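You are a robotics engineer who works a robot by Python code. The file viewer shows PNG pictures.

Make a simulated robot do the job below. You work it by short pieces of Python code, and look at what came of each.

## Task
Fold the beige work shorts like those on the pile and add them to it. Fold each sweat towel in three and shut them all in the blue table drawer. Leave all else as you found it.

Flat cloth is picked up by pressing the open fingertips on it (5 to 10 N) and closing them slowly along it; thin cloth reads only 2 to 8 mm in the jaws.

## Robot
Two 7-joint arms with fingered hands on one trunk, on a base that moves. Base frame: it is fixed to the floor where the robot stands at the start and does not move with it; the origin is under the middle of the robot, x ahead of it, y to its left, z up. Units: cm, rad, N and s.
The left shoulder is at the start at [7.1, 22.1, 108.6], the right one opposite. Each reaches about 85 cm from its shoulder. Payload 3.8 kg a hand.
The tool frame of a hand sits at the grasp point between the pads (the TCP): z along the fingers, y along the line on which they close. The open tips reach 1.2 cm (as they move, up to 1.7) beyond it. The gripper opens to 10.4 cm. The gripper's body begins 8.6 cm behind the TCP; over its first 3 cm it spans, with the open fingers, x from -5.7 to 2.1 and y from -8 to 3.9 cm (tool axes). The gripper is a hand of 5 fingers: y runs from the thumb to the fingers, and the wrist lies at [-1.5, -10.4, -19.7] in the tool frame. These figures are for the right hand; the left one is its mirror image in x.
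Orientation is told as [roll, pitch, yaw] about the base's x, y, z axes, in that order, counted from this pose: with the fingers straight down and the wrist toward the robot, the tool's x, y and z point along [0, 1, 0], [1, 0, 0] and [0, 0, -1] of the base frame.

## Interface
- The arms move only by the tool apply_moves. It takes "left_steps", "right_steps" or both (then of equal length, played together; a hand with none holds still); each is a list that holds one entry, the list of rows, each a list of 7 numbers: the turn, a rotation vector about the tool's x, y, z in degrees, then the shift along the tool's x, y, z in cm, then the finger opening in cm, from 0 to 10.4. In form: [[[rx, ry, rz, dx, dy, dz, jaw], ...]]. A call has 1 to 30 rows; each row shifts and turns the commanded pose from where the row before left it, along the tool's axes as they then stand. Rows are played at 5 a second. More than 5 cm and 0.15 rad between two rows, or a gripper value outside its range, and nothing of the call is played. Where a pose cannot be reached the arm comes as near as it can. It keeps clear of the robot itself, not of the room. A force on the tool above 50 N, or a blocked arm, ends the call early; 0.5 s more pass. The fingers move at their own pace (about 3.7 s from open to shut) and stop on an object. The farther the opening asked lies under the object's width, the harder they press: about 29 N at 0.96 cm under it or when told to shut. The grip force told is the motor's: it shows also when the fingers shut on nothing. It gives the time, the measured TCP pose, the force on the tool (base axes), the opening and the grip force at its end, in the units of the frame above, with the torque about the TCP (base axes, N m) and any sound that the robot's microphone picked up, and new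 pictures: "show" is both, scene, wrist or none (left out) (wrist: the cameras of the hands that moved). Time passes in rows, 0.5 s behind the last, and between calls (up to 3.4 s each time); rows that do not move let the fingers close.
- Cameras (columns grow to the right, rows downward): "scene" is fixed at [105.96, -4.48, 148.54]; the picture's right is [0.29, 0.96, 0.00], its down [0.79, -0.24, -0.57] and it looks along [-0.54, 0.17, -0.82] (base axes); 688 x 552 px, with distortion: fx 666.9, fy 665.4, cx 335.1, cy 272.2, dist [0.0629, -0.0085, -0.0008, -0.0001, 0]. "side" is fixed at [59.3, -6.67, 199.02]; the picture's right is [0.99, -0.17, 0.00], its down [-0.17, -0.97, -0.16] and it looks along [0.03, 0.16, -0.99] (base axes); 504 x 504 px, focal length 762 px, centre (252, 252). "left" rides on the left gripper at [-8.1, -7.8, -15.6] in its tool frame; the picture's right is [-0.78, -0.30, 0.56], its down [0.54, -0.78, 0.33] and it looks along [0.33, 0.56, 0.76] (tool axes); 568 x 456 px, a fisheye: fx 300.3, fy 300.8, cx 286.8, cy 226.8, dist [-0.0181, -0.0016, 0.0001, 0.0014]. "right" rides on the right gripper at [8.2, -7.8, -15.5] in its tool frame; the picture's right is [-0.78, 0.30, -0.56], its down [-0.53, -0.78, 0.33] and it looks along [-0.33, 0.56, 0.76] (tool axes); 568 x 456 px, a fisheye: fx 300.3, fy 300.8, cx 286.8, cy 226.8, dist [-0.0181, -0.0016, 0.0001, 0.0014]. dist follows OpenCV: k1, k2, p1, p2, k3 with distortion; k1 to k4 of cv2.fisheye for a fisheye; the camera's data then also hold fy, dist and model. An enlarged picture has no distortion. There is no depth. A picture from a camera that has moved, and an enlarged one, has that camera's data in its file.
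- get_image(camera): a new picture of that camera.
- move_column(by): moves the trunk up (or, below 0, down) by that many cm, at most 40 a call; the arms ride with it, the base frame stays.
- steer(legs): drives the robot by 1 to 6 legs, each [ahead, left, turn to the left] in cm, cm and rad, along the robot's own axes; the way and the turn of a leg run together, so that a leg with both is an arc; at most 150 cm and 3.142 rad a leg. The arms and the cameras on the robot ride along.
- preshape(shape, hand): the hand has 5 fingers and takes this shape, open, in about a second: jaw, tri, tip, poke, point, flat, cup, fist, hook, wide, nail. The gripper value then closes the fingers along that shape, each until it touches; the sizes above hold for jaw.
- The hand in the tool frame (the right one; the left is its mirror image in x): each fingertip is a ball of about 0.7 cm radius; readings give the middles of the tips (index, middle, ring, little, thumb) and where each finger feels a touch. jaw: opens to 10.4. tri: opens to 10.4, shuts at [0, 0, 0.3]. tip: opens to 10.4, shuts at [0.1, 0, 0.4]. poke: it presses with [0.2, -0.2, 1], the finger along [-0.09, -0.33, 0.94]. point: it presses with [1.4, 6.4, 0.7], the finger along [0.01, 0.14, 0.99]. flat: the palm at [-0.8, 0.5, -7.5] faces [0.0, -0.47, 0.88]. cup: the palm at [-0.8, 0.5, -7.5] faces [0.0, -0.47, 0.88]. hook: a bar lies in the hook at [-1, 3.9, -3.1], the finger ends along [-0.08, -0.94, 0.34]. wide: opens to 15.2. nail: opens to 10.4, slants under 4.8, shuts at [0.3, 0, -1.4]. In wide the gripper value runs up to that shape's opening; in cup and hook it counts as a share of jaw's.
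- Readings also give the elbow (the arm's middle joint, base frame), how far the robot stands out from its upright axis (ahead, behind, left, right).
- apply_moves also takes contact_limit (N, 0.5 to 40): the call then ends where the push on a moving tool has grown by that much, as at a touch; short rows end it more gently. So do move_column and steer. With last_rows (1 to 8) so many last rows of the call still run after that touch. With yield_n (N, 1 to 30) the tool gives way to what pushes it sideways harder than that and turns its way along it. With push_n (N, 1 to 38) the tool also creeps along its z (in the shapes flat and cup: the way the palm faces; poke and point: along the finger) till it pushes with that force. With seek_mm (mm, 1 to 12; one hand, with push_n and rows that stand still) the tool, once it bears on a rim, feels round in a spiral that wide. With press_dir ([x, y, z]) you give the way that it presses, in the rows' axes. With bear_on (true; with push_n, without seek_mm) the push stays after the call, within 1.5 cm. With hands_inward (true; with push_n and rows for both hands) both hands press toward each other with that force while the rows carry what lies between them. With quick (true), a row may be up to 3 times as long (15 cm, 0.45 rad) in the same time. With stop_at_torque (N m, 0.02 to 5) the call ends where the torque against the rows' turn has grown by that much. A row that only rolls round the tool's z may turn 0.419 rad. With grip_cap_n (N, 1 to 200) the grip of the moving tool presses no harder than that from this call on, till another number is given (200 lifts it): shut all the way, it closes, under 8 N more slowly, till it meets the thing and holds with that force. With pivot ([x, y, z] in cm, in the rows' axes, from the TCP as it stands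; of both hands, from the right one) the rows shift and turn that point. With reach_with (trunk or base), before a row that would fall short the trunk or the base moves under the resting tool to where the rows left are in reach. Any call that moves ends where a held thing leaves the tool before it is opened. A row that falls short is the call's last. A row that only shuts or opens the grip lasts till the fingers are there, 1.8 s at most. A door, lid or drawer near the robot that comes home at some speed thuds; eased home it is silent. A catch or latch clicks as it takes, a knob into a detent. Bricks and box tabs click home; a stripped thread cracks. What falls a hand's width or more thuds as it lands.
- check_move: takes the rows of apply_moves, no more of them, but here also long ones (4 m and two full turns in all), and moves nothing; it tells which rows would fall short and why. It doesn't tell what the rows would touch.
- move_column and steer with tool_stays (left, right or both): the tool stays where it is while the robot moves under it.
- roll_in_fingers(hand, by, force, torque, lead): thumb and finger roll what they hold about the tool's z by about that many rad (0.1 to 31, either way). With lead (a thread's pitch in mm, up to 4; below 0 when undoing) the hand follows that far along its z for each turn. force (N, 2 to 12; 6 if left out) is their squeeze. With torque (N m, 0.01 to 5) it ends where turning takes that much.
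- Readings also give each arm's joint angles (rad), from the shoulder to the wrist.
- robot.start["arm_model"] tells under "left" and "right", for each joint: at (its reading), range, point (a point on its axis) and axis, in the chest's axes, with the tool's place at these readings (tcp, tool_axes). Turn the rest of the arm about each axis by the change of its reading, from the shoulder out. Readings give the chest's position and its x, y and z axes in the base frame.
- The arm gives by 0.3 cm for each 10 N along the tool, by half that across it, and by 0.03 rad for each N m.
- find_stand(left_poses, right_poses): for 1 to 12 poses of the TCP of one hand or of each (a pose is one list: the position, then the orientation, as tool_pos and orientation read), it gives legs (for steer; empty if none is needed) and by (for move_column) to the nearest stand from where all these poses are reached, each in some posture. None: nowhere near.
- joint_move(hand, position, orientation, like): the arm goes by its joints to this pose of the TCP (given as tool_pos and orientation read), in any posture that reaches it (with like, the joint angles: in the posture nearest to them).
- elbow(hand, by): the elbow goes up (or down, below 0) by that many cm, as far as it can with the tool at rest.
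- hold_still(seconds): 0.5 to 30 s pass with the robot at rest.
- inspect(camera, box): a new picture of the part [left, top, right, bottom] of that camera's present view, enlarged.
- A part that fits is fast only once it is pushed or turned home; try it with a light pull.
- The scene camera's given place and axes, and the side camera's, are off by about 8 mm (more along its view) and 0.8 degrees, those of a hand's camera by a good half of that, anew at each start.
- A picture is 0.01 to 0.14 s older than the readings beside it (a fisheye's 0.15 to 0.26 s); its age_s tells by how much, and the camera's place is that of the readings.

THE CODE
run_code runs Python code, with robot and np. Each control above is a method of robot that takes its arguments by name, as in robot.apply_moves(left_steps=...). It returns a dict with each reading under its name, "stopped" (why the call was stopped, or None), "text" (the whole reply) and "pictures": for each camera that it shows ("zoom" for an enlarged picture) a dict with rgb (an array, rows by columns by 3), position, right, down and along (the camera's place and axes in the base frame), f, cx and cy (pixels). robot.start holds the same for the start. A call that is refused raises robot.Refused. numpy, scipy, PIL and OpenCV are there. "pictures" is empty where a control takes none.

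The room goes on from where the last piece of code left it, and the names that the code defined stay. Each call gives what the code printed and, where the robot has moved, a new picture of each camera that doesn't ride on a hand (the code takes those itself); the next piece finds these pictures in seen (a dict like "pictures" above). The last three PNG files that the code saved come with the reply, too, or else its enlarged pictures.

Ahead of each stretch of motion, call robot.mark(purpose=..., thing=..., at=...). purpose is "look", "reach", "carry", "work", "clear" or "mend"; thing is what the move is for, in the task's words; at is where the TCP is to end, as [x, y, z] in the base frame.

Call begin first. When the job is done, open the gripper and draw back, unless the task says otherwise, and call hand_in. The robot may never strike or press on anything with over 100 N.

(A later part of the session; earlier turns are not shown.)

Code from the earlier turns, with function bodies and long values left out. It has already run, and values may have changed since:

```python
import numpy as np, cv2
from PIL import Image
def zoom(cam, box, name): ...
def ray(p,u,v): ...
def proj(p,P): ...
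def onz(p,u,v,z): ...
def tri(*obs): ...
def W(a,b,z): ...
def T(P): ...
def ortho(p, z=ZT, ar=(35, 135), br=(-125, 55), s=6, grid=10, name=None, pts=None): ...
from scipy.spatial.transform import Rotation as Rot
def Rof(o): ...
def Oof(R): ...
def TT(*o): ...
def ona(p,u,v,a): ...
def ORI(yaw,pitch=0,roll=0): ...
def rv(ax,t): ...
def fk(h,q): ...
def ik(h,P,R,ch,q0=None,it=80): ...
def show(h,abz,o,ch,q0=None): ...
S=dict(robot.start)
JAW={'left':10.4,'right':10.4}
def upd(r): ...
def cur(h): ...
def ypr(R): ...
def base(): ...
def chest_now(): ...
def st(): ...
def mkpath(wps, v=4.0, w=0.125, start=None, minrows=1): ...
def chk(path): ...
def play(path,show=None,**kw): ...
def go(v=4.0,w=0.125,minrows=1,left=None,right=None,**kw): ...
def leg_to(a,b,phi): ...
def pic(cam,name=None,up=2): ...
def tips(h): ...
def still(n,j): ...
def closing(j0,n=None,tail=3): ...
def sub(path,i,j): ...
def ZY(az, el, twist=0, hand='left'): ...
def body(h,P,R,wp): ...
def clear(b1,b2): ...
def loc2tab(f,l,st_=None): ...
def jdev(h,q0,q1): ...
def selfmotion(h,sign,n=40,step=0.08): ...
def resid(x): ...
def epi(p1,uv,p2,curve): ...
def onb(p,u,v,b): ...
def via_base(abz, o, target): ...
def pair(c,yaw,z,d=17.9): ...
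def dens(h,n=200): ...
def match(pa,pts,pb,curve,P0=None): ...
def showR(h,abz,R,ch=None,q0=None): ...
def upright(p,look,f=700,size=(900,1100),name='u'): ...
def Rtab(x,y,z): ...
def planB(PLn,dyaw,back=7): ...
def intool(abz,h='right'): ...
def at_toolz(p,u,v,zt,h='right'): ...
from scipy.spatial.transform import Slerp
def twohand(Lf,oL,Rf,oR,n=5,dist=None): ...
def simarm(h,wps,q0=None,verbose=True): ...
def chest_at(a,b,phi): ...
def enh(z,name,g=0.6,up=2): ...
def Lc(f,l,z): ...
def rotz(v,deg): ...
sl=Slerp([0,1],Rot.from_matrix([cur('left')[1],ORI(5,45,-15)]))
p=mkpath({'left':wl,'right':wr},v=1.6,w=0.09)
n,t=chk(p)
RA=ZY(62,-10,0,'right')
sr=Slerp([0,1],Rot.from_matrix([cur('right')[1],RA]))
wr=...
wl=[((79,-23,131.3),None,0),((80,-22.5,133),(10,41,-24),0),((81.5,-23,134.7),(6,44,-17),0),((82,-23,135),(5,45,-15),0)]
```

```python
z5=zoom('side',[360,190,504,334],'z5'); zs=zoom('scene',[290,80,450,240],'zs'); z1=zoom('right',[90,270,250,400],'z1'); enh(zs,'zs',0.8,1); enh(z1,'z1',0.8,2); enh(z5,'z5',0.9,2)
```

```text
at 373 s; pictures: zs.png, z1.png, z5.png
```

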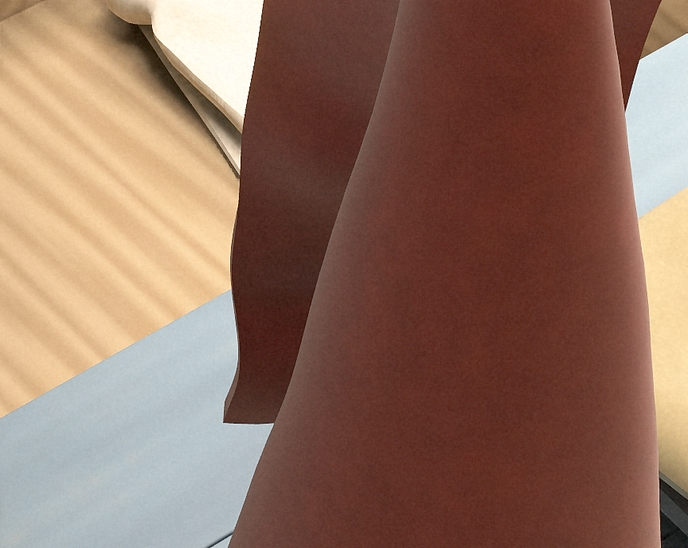

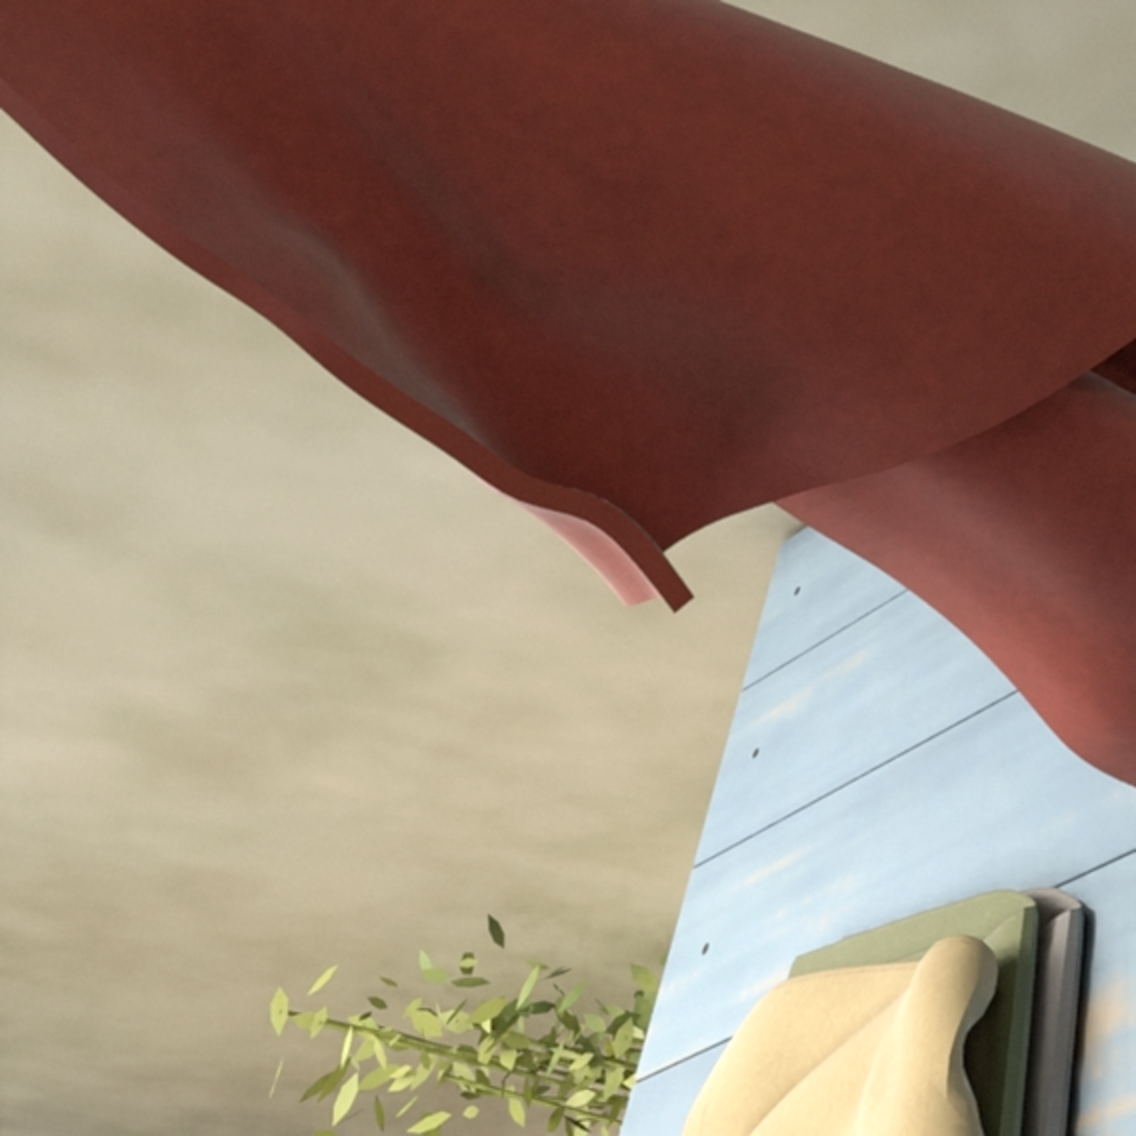

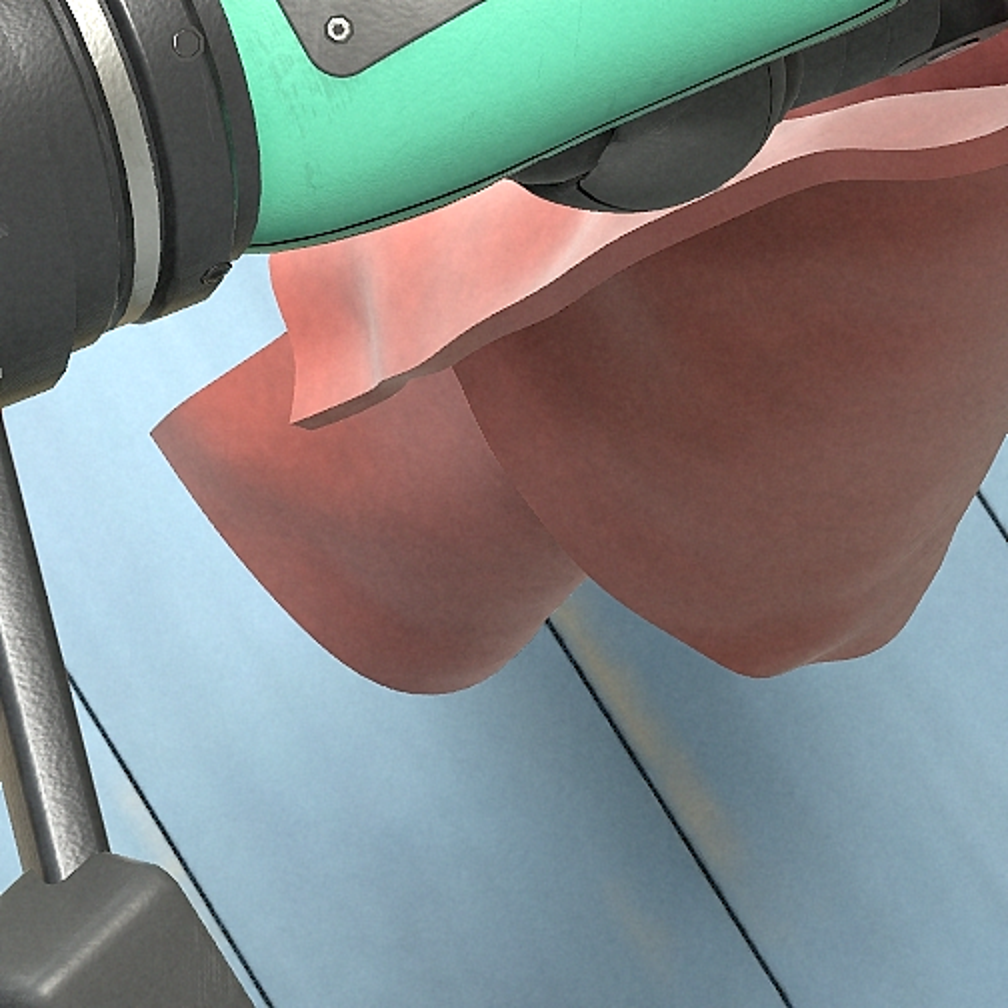

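```python
Ac,e=TT((z1,685/2,605/2),(zs,225,422),(z5,300/2,425/2)); print(Ac,e,np.linalg.norm(Ac-T(cur('left')[0])))
print('short edge'); match(z1,np.array([(640,550),(590,505),(520,485),(430,425),(330,355)])/2,z5,np.array([(300,425),(380,395),(450,352),(520,320),(600,272),(700,212),(800,172)])/2,Ac)
print('long edge',[ (T(onz(z5,u/2,v/2,Ac[2]-dz))) for u,v,dz in [(293,380,0),(288,335,0),(272,280,0.2),(270,255,0.3)]])
print(TT((z1,625/2,603/2),(z5,270/2,260/2)))
print('flute',[T(onz(z5,u/2,v/2,z_)) for u,v,z_ in [(455,370,111),(520,495,110),(600,590,109),(760,677,108)]])
print('lower flute',[T(onz(z5,u/2,v/2,z_)) for u,v,z_ in [(152,433,96),(420,692,96)]])
```

```text
[ 75.22 -23.38 114.81] [0.4, 0.18, 0.39] 21.285438684697095
short edge
[640. 550.] [([394.0, 386.0], [76.3, -23.3, 115.9], 1.6)]
[590. 505.] [([435.0, 361.0], [76.7, -23.4, 117.2], 2.8)]
[520. 485.] [([444.0, 355.0], [76.5, -23.4, 118.5], 3.9)]
[430. 425.] [([493.0, 332.0], [76.8, -23.6, 120.4], 5.9)]
[330. 355.] [([550.0, 302.0], [77.1, -23.7, 122.5], 7.9)]
long edge [array([ 75.27, -22.38, 114.81]), array([ 75.59, -21.72, 114.81]), array([ 75.89, -20.81, 114.61]), array([ 76.11, -20.44, 114.51])]
(array([ 76.38, -20.67, 114.7 ]), [0.39, 0.39])
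flute [array([ 78.71, -23.39, 111.  ]), array([ 78.81, -25.72, 110.  ]), array([ 79.41, -27.78, 109.  ]), array([ 81.28, -30.43, 108.  ])]
lower flute [array([ 77.23, -20.92,  96.  ]), array([ 79.08, -27.86,  96.  ])]
at 373 s; pictures: none, as the robot has not moved
```

```python
RA=ZY(43,-10,0,'right')
wr=[((72.8,-32,117),ZY(50,-10,0,'right'),3.0),((73.9,-26.9,117),RA,2.8),((75.3,-24.3,117),RA,2.8),((76.7,-21.7,117),RA,2.8)]
p=mkpath({'right':wr},v=[1.8,1.3,0.8,0.6],w=0.08); n,t=chk(p); print(n,t[:40]); simarm('right',wr)
if t.startswith('every'):
    r=play(p); st()
z5=zoom('side',[370,200,490,320],'z5'); zs=zoom('scene',[250,100,430,260],'zs'); z1=zoom('right',[190,220,360,370],'z1'); enh(zs,'zs',0.8,1); enh(z1,'z1',0.8,2); enh(z5,'z5',0.9,2)
```

```text
18 every row is in reach
right fingertips a
right [ 72.8 -32.  117. ] err 0.01 [ 0.25 -0.24 -0.51  2.16 -0.7  -1.09  1.8 ] elbow [ 34.4 -55.7  95.9] wrist [ 52.2 -40.4 118.9]
right [ 73.9 -26.9 117. ] err 0.00 [ 0.42 -0.27 -0.63  1.91 -0.93 -1.21  2.08] elbow [ 38.  -53.4  97.8] wrist [ 52.4 -32.7 119. ]
right [ 75.3 -24.3 117. ] err 0.00 [ 0.49 -0.32 -0.62  1.79 -0.95 -1.19  2.13] elbow [ 39.  -51.8  99.1] wrist [ 53.8 -30.1 119. ]
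right [ 76.7 -21.7 117. ] err 0.00 [ 0.59 -0.32 -0.64  1.65 -0.94 -1.2   2.21] elbow [ 41.2 -51.  100.6] wrist [ 55.2 -27.5 119. ]
t 377.2 stopped None base [ 20.58 -45.7    0.28] chest [ 19.29 -45.63 123.12] travel [-30.3, 15.4]
  left [ 82.03 -23.   134.94] [  4.8  44.7 -15.3] gap 0.38 gf 15.9 F [ 0.39 -0.68 -0.7 ] elb [ 40.  -5. 119.] q [ 1.42  0.47 -0.73  1.59  0.67 -0.99  0.66]
  right [ 76.73 -21.67 116.91] [-47.2  -0.1  80. ] gap 2.89 gf 0.2 F [ 0.82 -0.09 -0.7 ] elb [ 50. -57. 105.] q [ 0.9  -0.02 -0.95  1.65 -0.6  -1.47  2.5 ]
at 378 s; pictures: scene, side, zs.png, z1.png, z5.png
```

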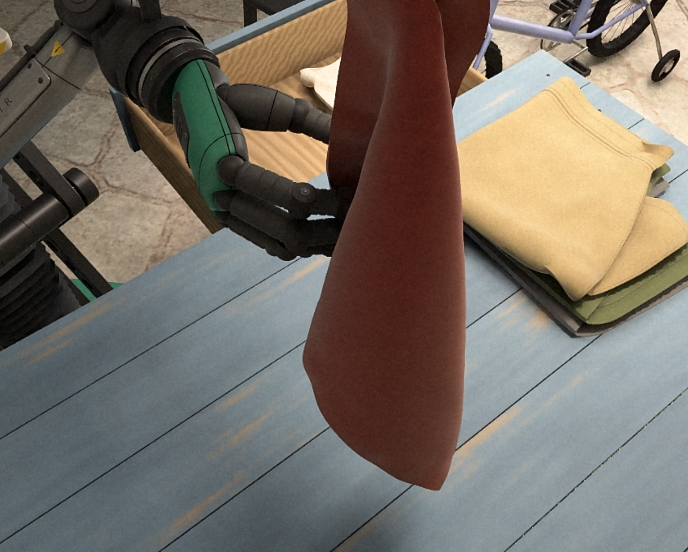

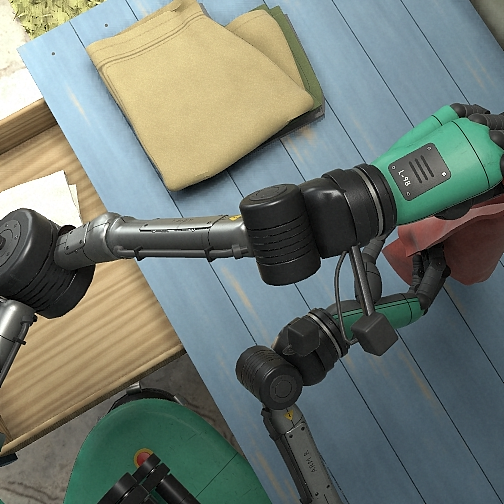

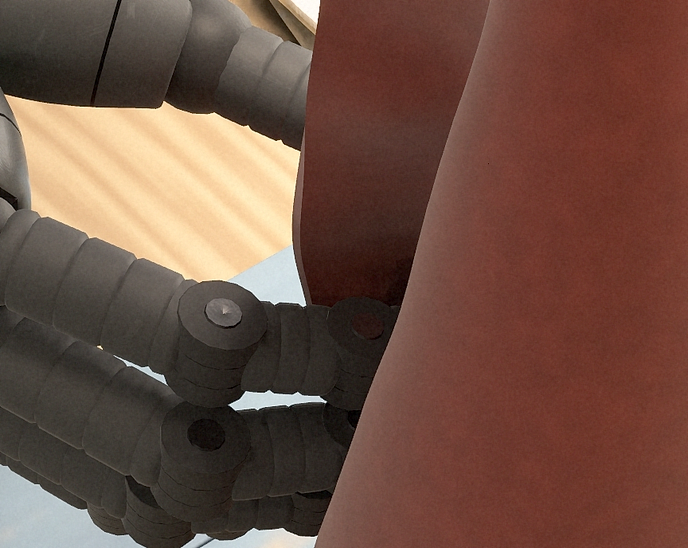

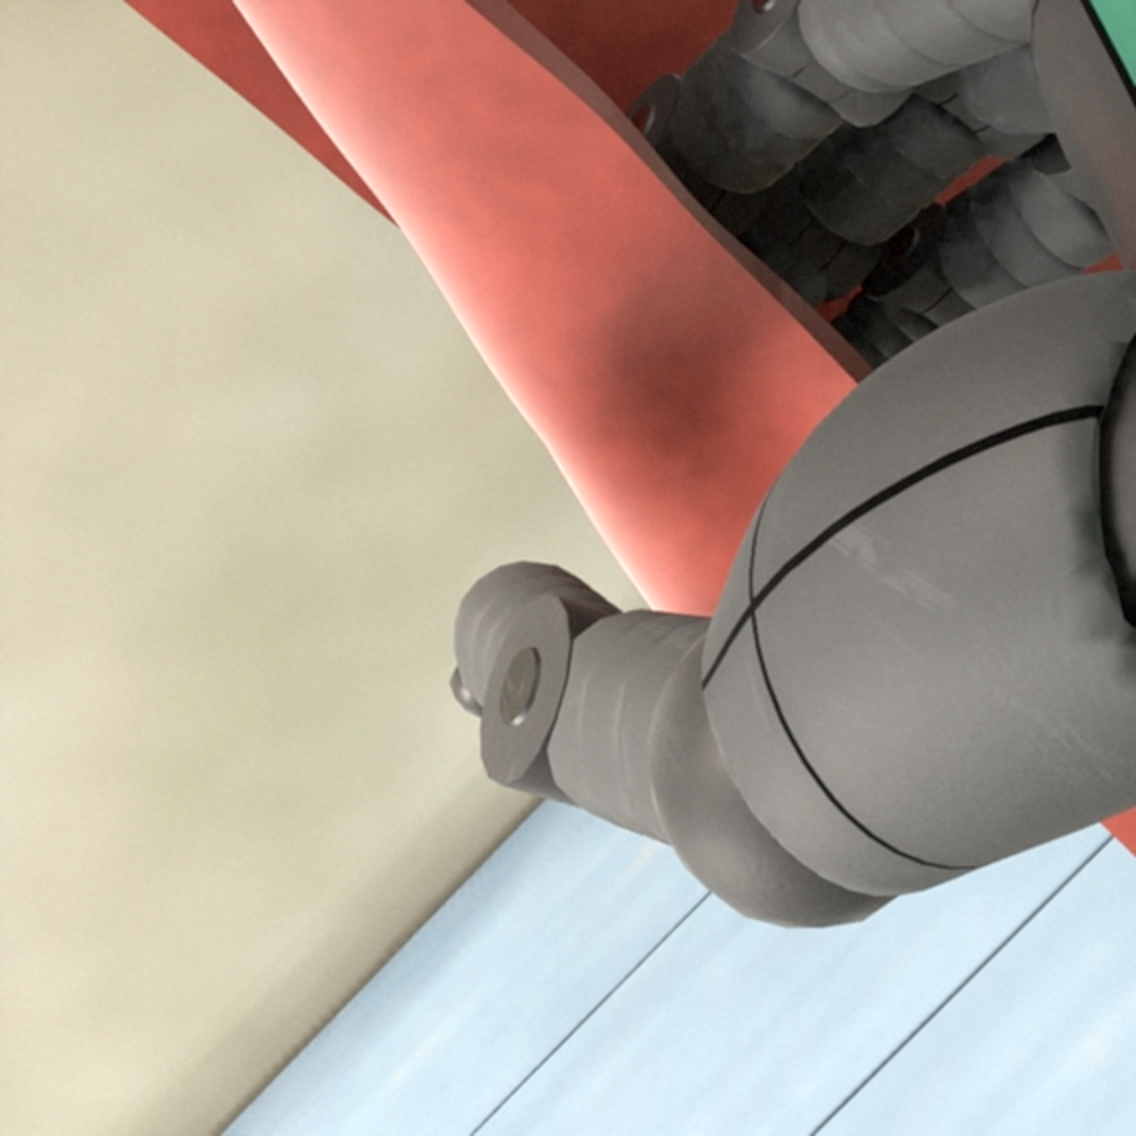

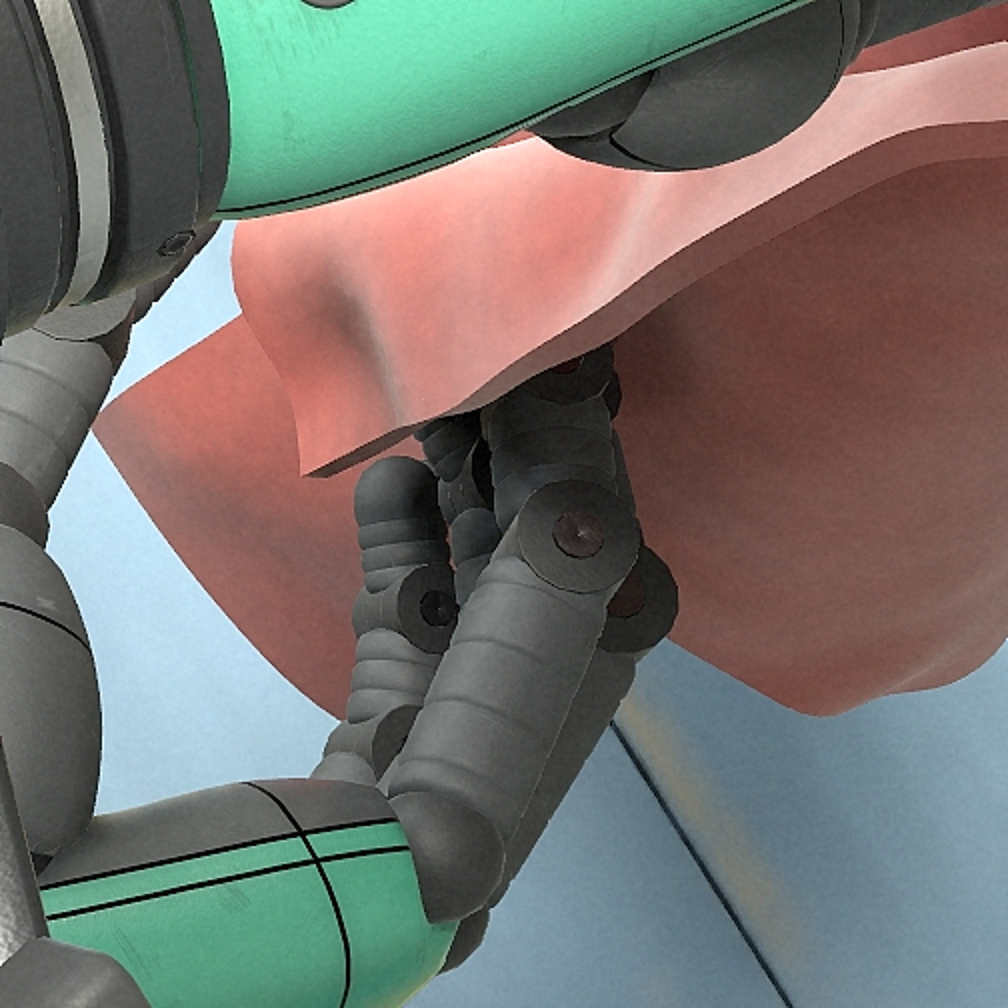

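```python
rows=[[0,0,0,0,0.08 if i<4 else 0,-0.1 if i<4 else 0,j] for i,j in enumerate(np.linspace(2.8,0,7)[1:])]+still(3,0)
r=upd(robot.apply_moves(right_steps=[np.array(rows).round(3).tolist()],grip_cap_n=16)); JAW['right']=0; st(); print(S['right_fingertips'])
z5=zoom('side',[370,200,490,320],'z5'); z1=zoom('right',[190,220,360,370],'z1'); enh(z1,'z1',0.8,1); enh(z5,'z5',0.9,1)
```

```text
t 381.0 stopped None base [ 20.58 -45.7    0.28] chest [ 19.28 -45.62 123.13] travel [-30.3, 15.4]
  left [ 82.01 -23.   134.97] [  4.8  44.8 -15.3] gap 0.38 gf 15.8 F [ 0.45 -0.81 -1.2 ] elb [ 40.  -5. 119.] q [ 1.42  0.47 -0.73  1.59  0.68 -0.99  0.66]
  right [ 76.68 -22.19 117.02] [-47.2  -0.1  80. ] gap 0.35 gf 16.2 F [ 1.08  0.03 -0.3 ] elb [ 50. -57. 104.] q [ 0.89 -0.01 -0.95  1.67 -0.6  -1.48  2.49]
[[0.71, 0.99, 0.44], [-1.12, 0.73, 0.28], [-2.72, 0.22, 0.09], [-4.19, 0.51, -1.19], [-0.03, -0.57, 0.21]]
at 381 s; pictures: scene, side, z1.png, z5.png
```

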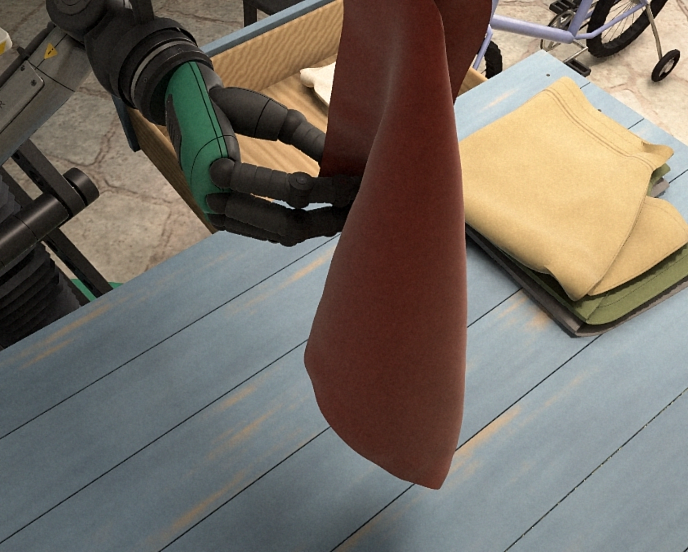

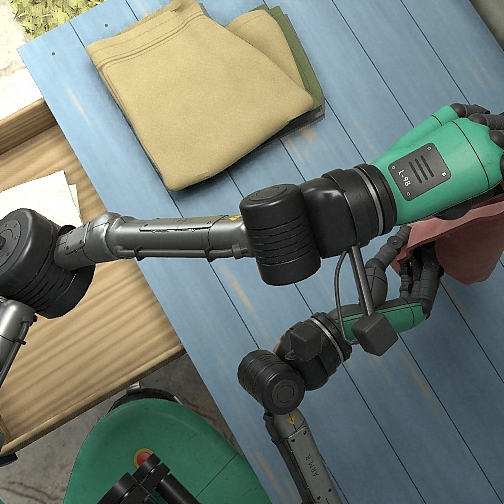

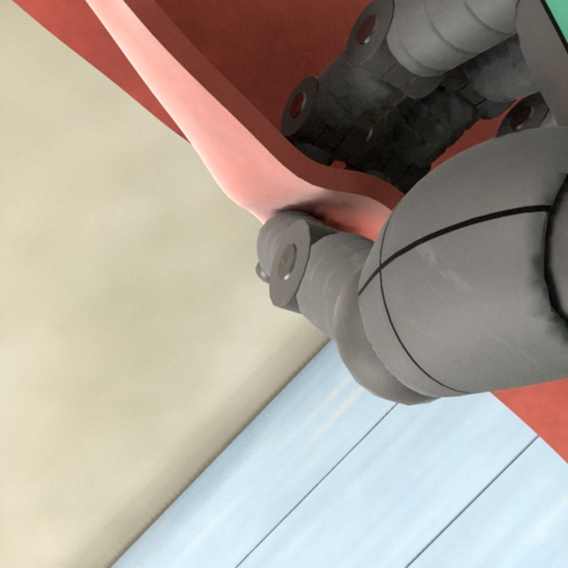

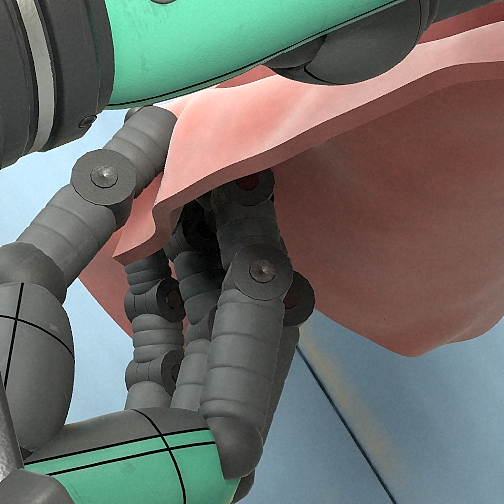

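```python
hd=np.degrees(base()[2])
wp=twohand(Lc(77,9.8,123),(hd-10,50,-5),Lc(77,-9.8,123),(hd+10,50,5),n=5)
p=mkpath(wp,v=1.5,w=0.085); n,t=chk(p); print(n,t[:200]); simarm('right',wp['right']); simarm('left',wp['left'])
if t.startswith('every'):
    robot.mark(purpose='carry',thing='red sweat towel',at=W(*Lc(77,-9.8,123)).tolist())
    r=play(p); upd(robot.hold_still(seconds=0.5)); st(); pl=pic('left','left'); pr=pic('right','right')
```

```text
19 every row is in reach
left fingertips at the last pose, as now bent (base frame): [[92.7, 17.4, 123.6], [91.8, 18.9, 123.2], [90.7, 20.3, 123.1], [89.4, 21.3, 123.9], [91.5, 17.4, 122.6]]
right finger
right [ 80.4 -24.9 116.5] err 0.02 [ 0.94  0.17 -0.95  1.7  -0.49 -1.32  2.27] elbow [ 52.4 -61.9 105.6] wrist [ 59.3 -32.2 118.1]
right [ 84.6 -28.4 117. ] err 0.00 [ 1.02  0.35 -0.96  1.7  -0.34 -1.13  2.04] elbow [ 54.3 -66.8 107.9] wrist [ 64.2 -37.3 118.6]
right [ 89.2 -31.6 118.9] err 0.00 [ 1.15  0.5  -0.99  1.63 -0.15 -0.92  1.77] elbow [ 55.9 -70.4 111.8] wrist [ 69.5 -42.  121.2]
right [ 93.5 -33.4 121.3] err 0.00 [ 1.33  0.56 -1.09  1.46  0.07 -0.7   1.45] elbow [ 57.1 -71.6 116.4] wrist [ 74.6 -45.  124.5]
right [ 97.3 -34.2 123. ] err 0.01 [ 1.54  0.55 -1.28  1.24  0.36 -0.49  1.08] elbow [ 58.  -70.9 121.3] wrist [ 79.2 -46.5 127.5]
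left [ 84.4 -21.2 134.3] err 0.00 [ 1.43  0.45 -0.74  1.5   0.65 -0.92  0.62] elbow [ 40.1  -5.4 119.5] wrist [ 63.2 -17.1 139.9]
left [ 86.3 -18.6 132.6] err 0.00 [ 1.41  0.46 -0.75  1.43  0.63 -0.84  0.58] elbow [ 39.9  -5.3 118.9] wrist [ 64.9 -15.2 138. ]
left [ 87.9 -16.2 129.5] err 0.00 [ 1.36  0.47 -0.77  1.39  0.58 -0.75  0.57] elbow [ 39.4  -5.  117.5] wrist [ 66.2 -13.6 134.6]
left [ 89.7 -15.3 125.9] err 0.01 [ 1.3   0.45 -0.78  1.33  0.48 -0.67  0.59] elbow [ 39.5  -5.7 116. ] wrist [ 67.9 -13.5 130.7]
left [ 92.  -15.4 123. ] err 0.01 [ 1.28  0.38 -0.79  1.23  0.35 -0.59  0.63] elbow [ 40.5  -7.4 115.1] wrist [ 70.1 -14.3 127.5]
t 386.9 stopped None base [ 20.58 -45.7    0.28] chest [ 19.3  -45.63 123.1 ] travel [-30.3, 15.4]
  left [ 92.06 -15.34 123.02] [ 6.1 50.1 -5. ] gap 0.38 gf 16.4 F [ 0.49 -0.4  -0.7 ] elb [ 41.  -7. 115.] q [ 1.27  0.38 -0.79  1.24  0.34 -0.6   0.64]
  right [ 97.39 -34.21 122.99] [25.7 50.   4.9] gap 0.19 gf 16.4 F [ 0.73 -0.06 -0.7 ] elb [ 58. -71. 122.] q [ 1.55  0.55 -1.29  1.24  0.36 -0.5   1.09]
at 388 s; pictures: scene, side, left.png, right.png
```

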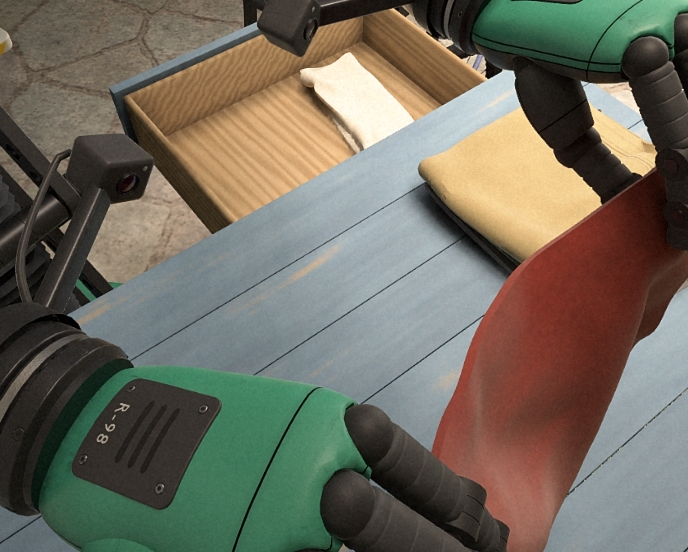

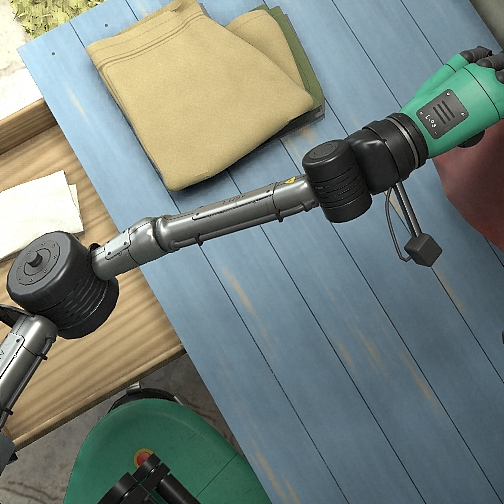

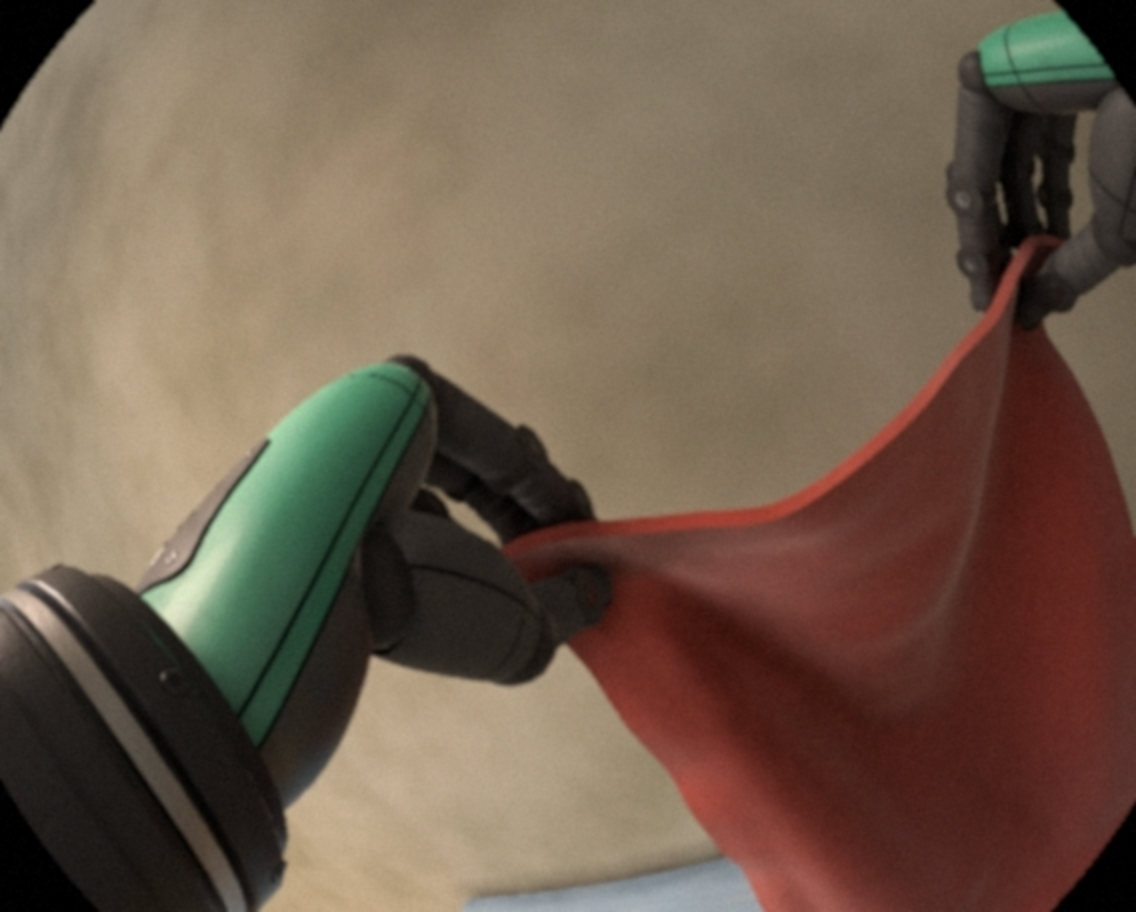

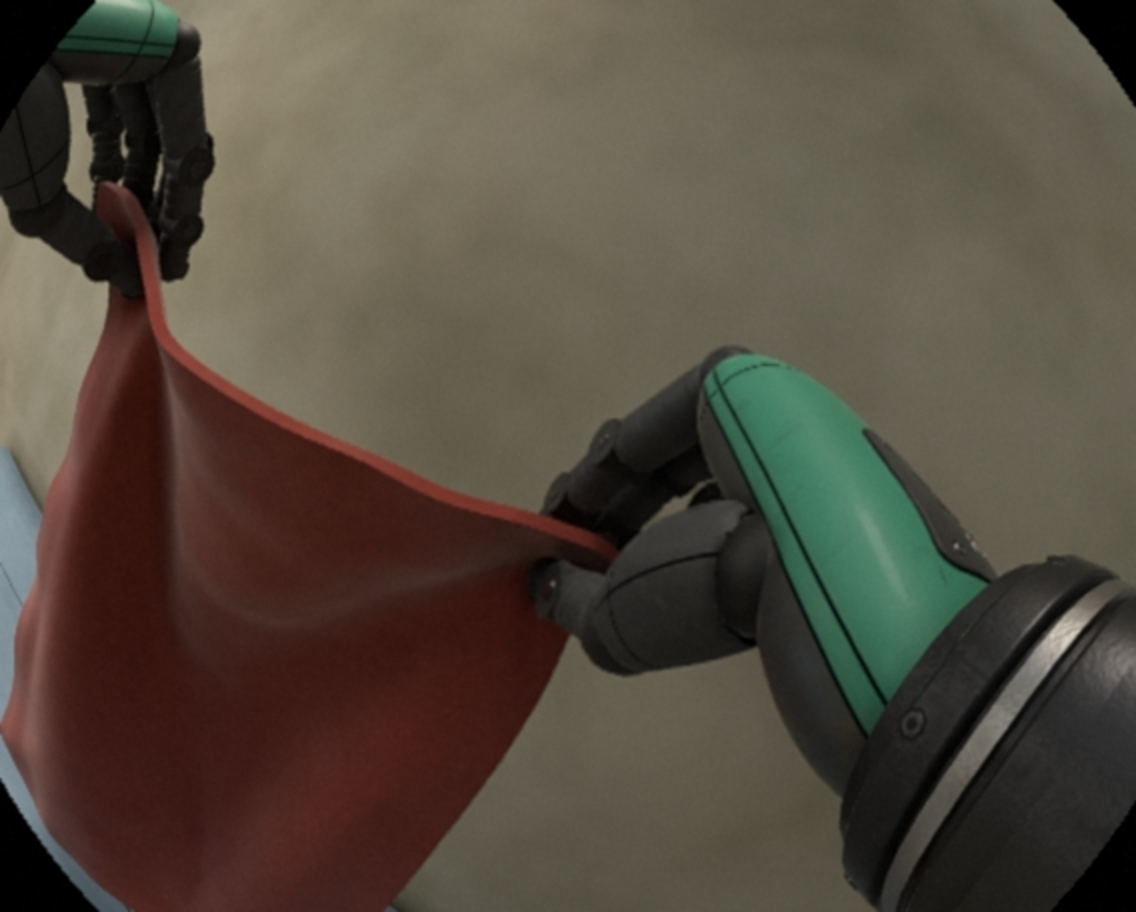

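```python
prof=[(79.5,118.3,10.2,50),(77.5,114.5,10.3,50),(63,100,10.3,48),(51,88.4,10.35,46),(44.8,84.2,10.4,45)]
wl=[(Lc(f_,l_,z_),(hd-10,pt,-4),0) for f_,z_,l_,pt in prof]
wr=[(Lc(f_,-l_,z_),(hd+10,pt,4),0) for f_,z_,l_,pt in prof]
p=mkpath({'left':wl,'right':wr},v=[1.6,1.6,2.2,2.2,1.3]); n,t=chk(p); print(n,t[:60]); simarm('right',wr); simarm('left',wl)
if t.startswith('every'):
    robot.mark(purpose='work',thing='red sweat towel',at=W(*wr[-1][0]).tolist())
    r=play(p); st(); pl=pic('left','left'); pr=pic('right','right')
```

```text
29 every row is in reach
left fingertips at the last pose, as n
right [ 99.9 -33.9 118.3] err 0.02 [ 1.47  0.47 -1.27  1.09  0.23 -0.4   1.14] elbow [ 58.1 -68.8 119.3] wrist [ 81.6 -46.  122.9]
right [ 98.  -34.6 114.5] err 0.01 [ 1.34  0.53 -1.2   1.22  0.07 -0.43  1.22] elbow [ 57.3 -70.6 116.2] wrist [ 79.7 -46.6 119.1]
right [ 84.  -38.5 100. ] err 0.01 [ 0.81  0.78 -1.07  1.79 -0.43 -0.64  1.51] elbow [ 50.  -79.2 107.2] wrist [ 65.9 -50.4 105.4]
right [ 72.5 -41.8  88.4] err 0.00 [ 0.41  0.86 -1.07  1.94 -0.91 -0.74  1.8 ] elbow [ 42.8 -83.1 103.5] wrist [ 54.5 -53.7  94.5]
right [ 66.5 -43.5  84.2] err 0.02 [ 0.26  0.89 -1.11  1.98 -1.11 -0.82  1.91] elbow [ 39.8 -84.6 103. ] wrist [ 48.6 -55.4  90.7]
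left [ 94.3 -14.3 118.3] err 0.02 [ 1.25  0.33 -0.8   1.09  0.28 -0.46  0.64] elbow [ 41.1  -8.9 114. ] wrist [ 72.4 -13.6 122.9]
left [ 92.4 -14.7 114.5] err 0.01 [ 1.11  0.36 -0.76  1.21  0.16 -0.47  0.71] elbow [ 39.2  -8.2 110.8] wrist [ 70.5 -14.1 119.1]
left [ 78.4 -18.7 100. ] err 0.01 [ 0.47  0.5  -0.61  1.78 -0.28 -0.54  0.94] elbow [25.9 -7.7 99.6] wrist [ 56.7 -18.  105.3]
left [ 66.9 -21.9  88.4] err 0.01 [-0.07  0.41 -0.45  1.94 -0.74 -0.36  1.11] elbow [ 13.4 -13.4  95.5] wrist [ 45.3 -21.2  94.5]
left [ 60.9 -23.5  84.2] err 0.02 [-0.33  0.27 -0.33  1.97 -1.02 -0.19  1.19] elbow [  7.1 -19.   95.6] wrist [ 39.5 -22.8  90.7]
t 397.4 stopped None base [ 20.58 -45.71   0.28] chest [ 19.27 -45.66 123.14] travel [-30.3, 15.4]
  left [ 60.79 -23.42  84.21] [ 5.5 45.  -3.8] gap 0.38 gf 16.0 F [ 0.84 -0.31 -0.1 ] elb [  7. -20.  96.] q [-0.35  0.22 -0.29  1.98 -0.9  -0.14  1.03]
  right [ 66.46 -43.69  84.23] [26.  44.9  3.8] gap 0.19 gf 15.9 F [ 0.82 -0.09 -0.5 ] elb [ 40. -85. 103.] q [ 0.24  0.89 -1.1   1.98 -1.11 -0.81  1.91]
at 398 s; pictures: scene, side, left.png, right.png
```

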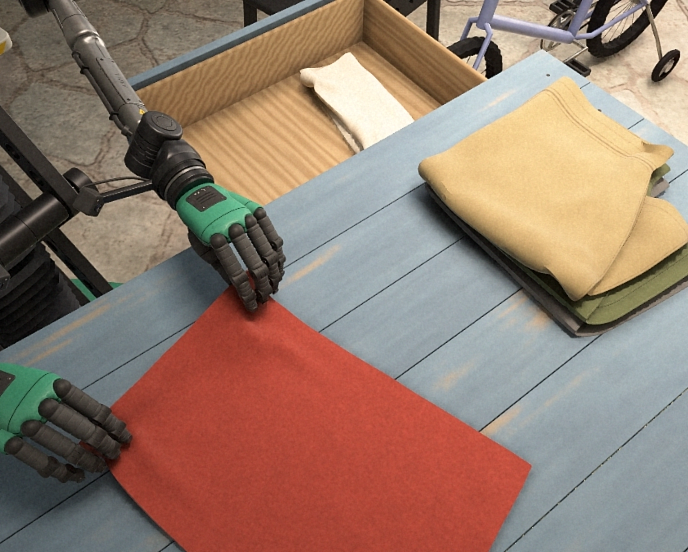

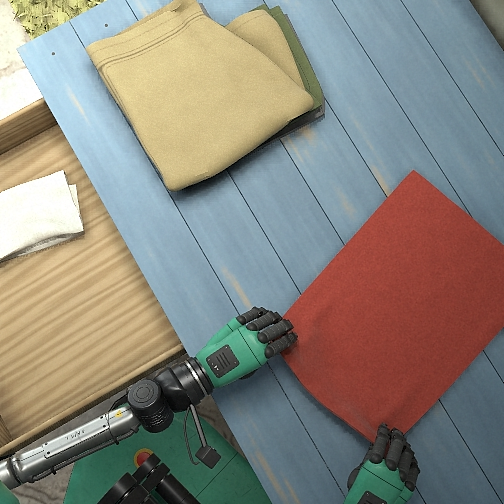

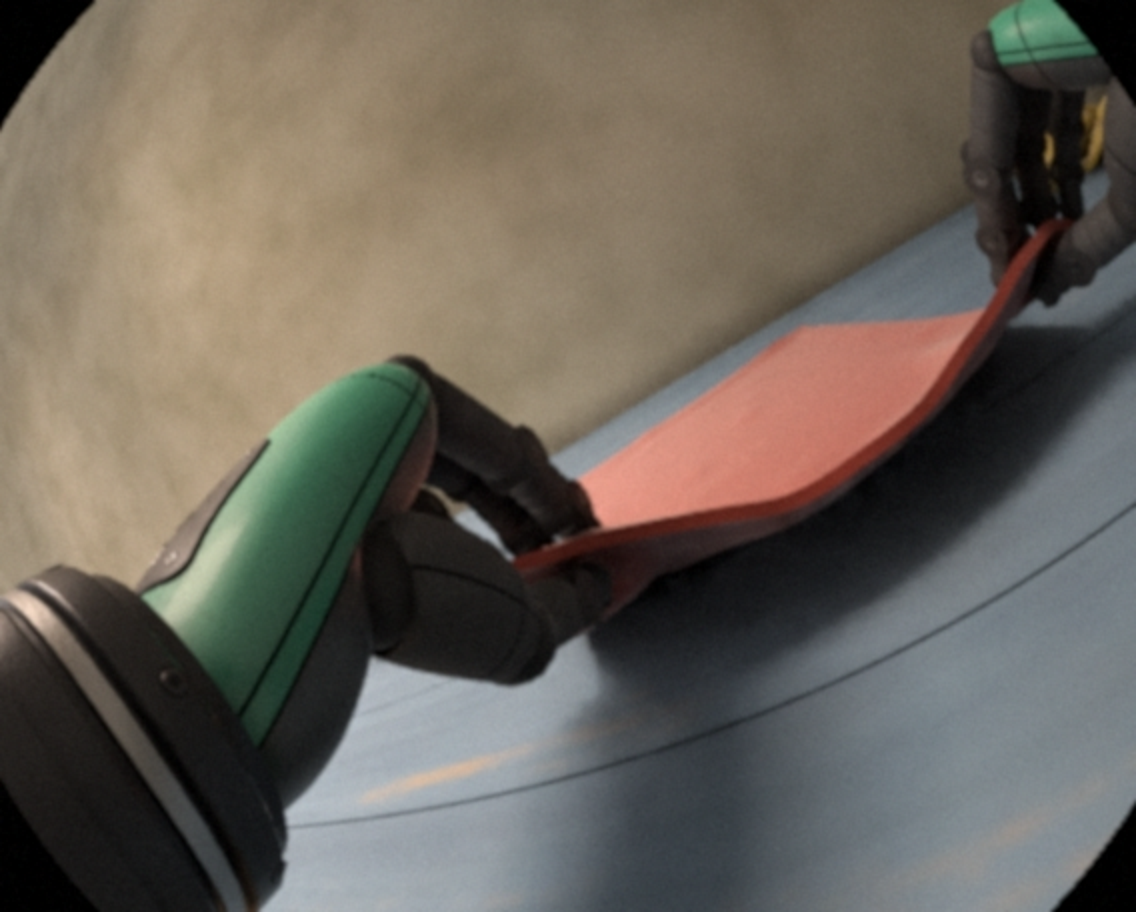

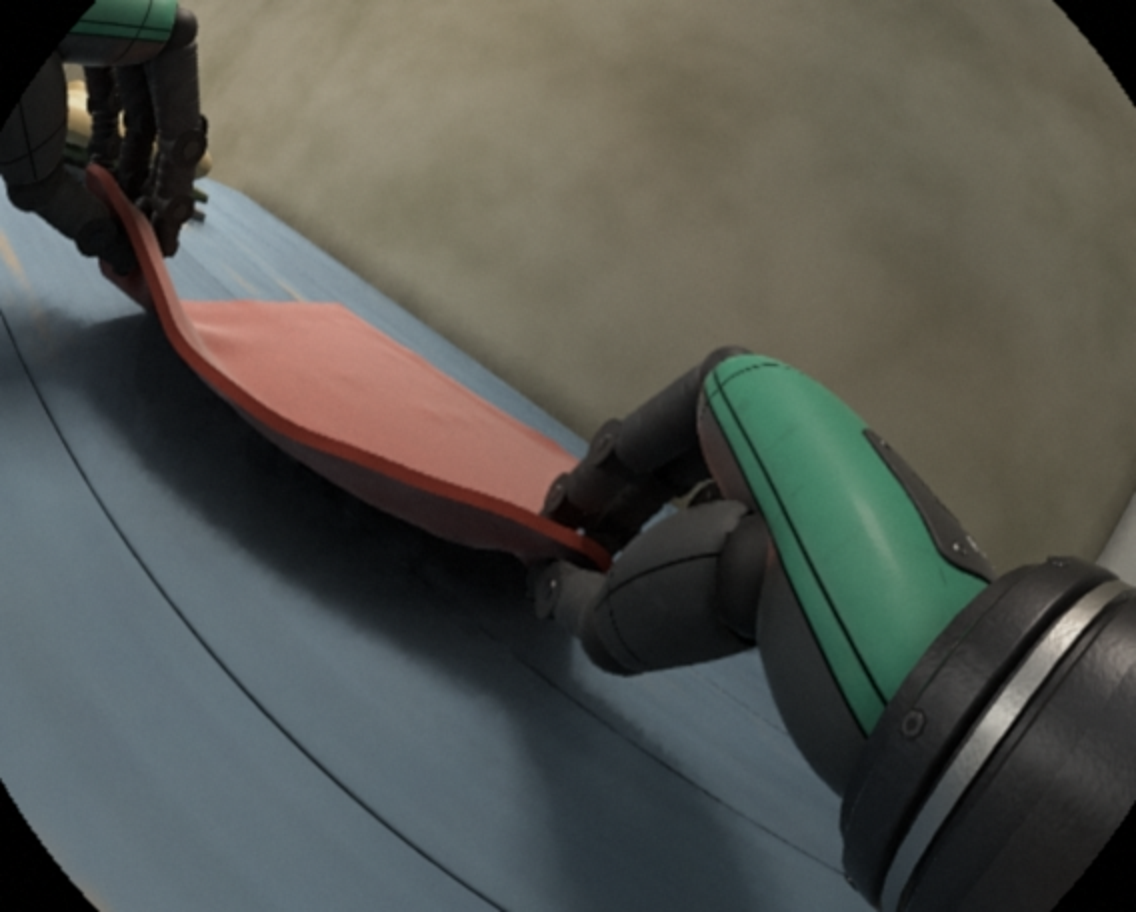

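```python
prof=[(44.3,84.0,10.4,45,2.8),(39.8,84.0,10.5,43,3.2),(39.8,87.5,10.3,32,4),(47,90,9.6,14,5.5),(54,87,9,1,6)]
wl=[(Lc(f_,l_,z_),(hd-10-3*(i>2),pt,-4-(i>2)),j) for i,(f_,z_,l_,pt,j) in enumerate(prof)]
wr=[(Lc(f_,-l_,z_),(hd+10-2*(i>2),pt+1,4-(i>2)),j) for i,(f_,z_,l_,pt,j) in enumerate(prof)]
p=mkpath({'left':wl,'right':wr},v=[0.1,1.2,1.5,2,2],w=0.12); n,t=chk(p); print(n,t[:60]); simarm('right',wr); simarm('left',wl)
```

```text
19 every row is in reach
left fingertips at the last pose, as n
right [ 66.  -43.7  84. ] err 0.00 [ 0.23  0.88 -1.11  1.97 -1.16 -0.82  1.94] elbow [ 39.3 -84.6 102.8] wrist [ 48.1 -55.5  90.1]
right [ 61.7 -45.   84. ] err 0.01 [ 0.15  0.95 -1.13  2.08 -1.17 -0.89  1.92] elbow [ 37.9 -86.4 103.9] wrist [ 44.  -56.8  90.8]
right [ 61.7 -44.8  87.5] err 0.00 [ 0.22  1.02 -1.06  2.29 -0.67 -0.91  1.56] elbow [ 39.5 -87.3 105.8] wrist [ 45.4 -55.8  98.2]
right [ 68.4 -42.2  90. ] err 0.01 [ 0.59  0.85 -1.01  2.15  0.14 -1.1   1.11] elbow [ 46.2 -82.2 105.5] wrist [ 55.6 -50.6 106.2]
right [ 75.  -39.7  87. ] err 0.00 [ 0.81  0.64 -1.03  1.73  0.49 -1.12  0.86] elbow [ 50.7 -75.7 105.7] wrist [ 65.8 -46.5 106.2]
left [ 60.4 -23.7  84. ] err 0.03 [-0.37  0.2  -0.28  1.98 -0.91 -0.13  1.03] elbow [  6.5 -21.   95.6] wrist [ 39.  -22.9  90.5]
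left [ 56.  -24.8  84. ] err 0.02 [-0.52  0.21 -0.27  2.09 -0.94 -0.13  1.02] elbow [  2.6 -22.   97.4] wrist [ 34.9 -24.   91.2]
left [ 56.1 -25.   87.5] err 0.01 [-0.25  0.66 -0.55  2.29 -0.54 -0.7   1.04] elbow [ 7.7 -8.5 99.4] wrist [ 36.7 -24.1  98.6]
left [ 63.2 -23.7  90. ] err 0.01 [ 0.31  0.68 -0.66  2.13  0.23 -1.06  0.73] elbow [ 20.3  -4.8 100.4] wrist [ 48.2 -21.2 106.4]
left [ 70.1 -22.4  87. ] err 0.00 [ 0.62  0.49 -0.74  1.7   0.48 -1.17  0.55] elbow [ 29.1  -7.4 101.4] wrist [ 59.2 -19.7 106.3]
at 398 s; pictures: scene, side
```

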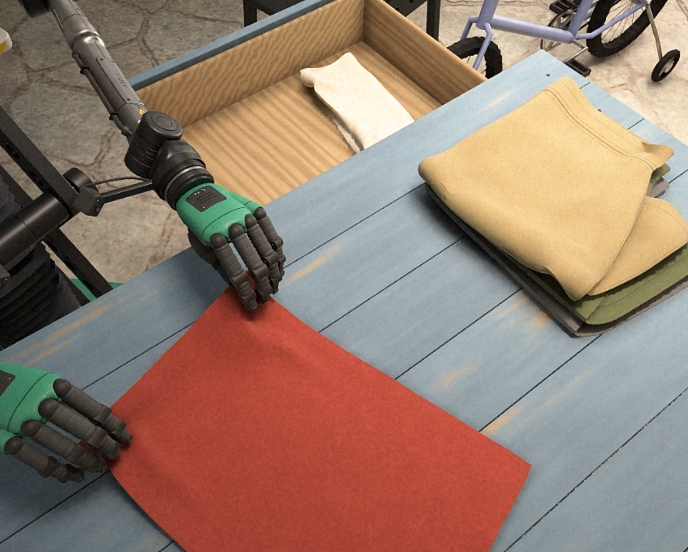

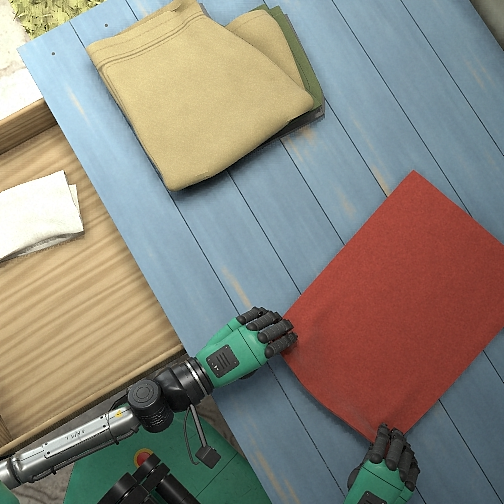

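```python
robot.mark(purpose='clear',thing='red sweat towel',at=W(*wr[-1][0]).tolist())
r=upd(robot.elbow(hand='right',by=-5)); print(T(S['right_elbow']))
p=mkpath({'left':wl,'right':wr},v=[0.1,1.2,1.5,2,2],w=0.12); n,t=chk(p); print(n,t[:30])
r=play(p); st(); pl=pic('left','left'); pr=pic('right','right'); ps=pic('side')
def tolocal(abz):
    a0,b0,ph=base(); da,db=abz[0]-a0,abz[1]-b0
    return np.array([da*np.cos(ph)+db*np.sin(ph),-da*np.sin(ph)+db*np.cos(ph),abz[2]]).round(2)
Image.fromarray(np.hstack([ortho(x,80.45,(52,106),(-52,-4),s=10,grid=5) for x in (pr,pl,ps)])).save('o.png')
```

```text
[ 30.58 -82.    98.5 ]
20 every row is in reach
left fin
t 403.8 stopped None base [ 20.57 -45.71   0.28] chest [ 19.3  -45.64 123.18] travel [-30.3, 15.4]
  left [ 70.14 -22.41  87.02] [ 2.8  0.9 -5.2] gap 6.08 gf 0.1 F [ 0.22  0.02 -0.2 ] elb [ 29.  -9. 100.] q [ 0.55  0.42 -0.63  1.7   0.42 -1.21  0.46]
  right [ 74.98 -39.6   87.  ] [24.   2.   2.9] gap 5.81 gf 0.0 F [ 0.63 -0.02 -0.1 ] elb [ 47. -73. 101.] q [ 0.59  0.48 -0.73  1.73  0.36 -1.21  0.64]
at 404 s; pictures: scene, side, left.png, right.png, o.png
```

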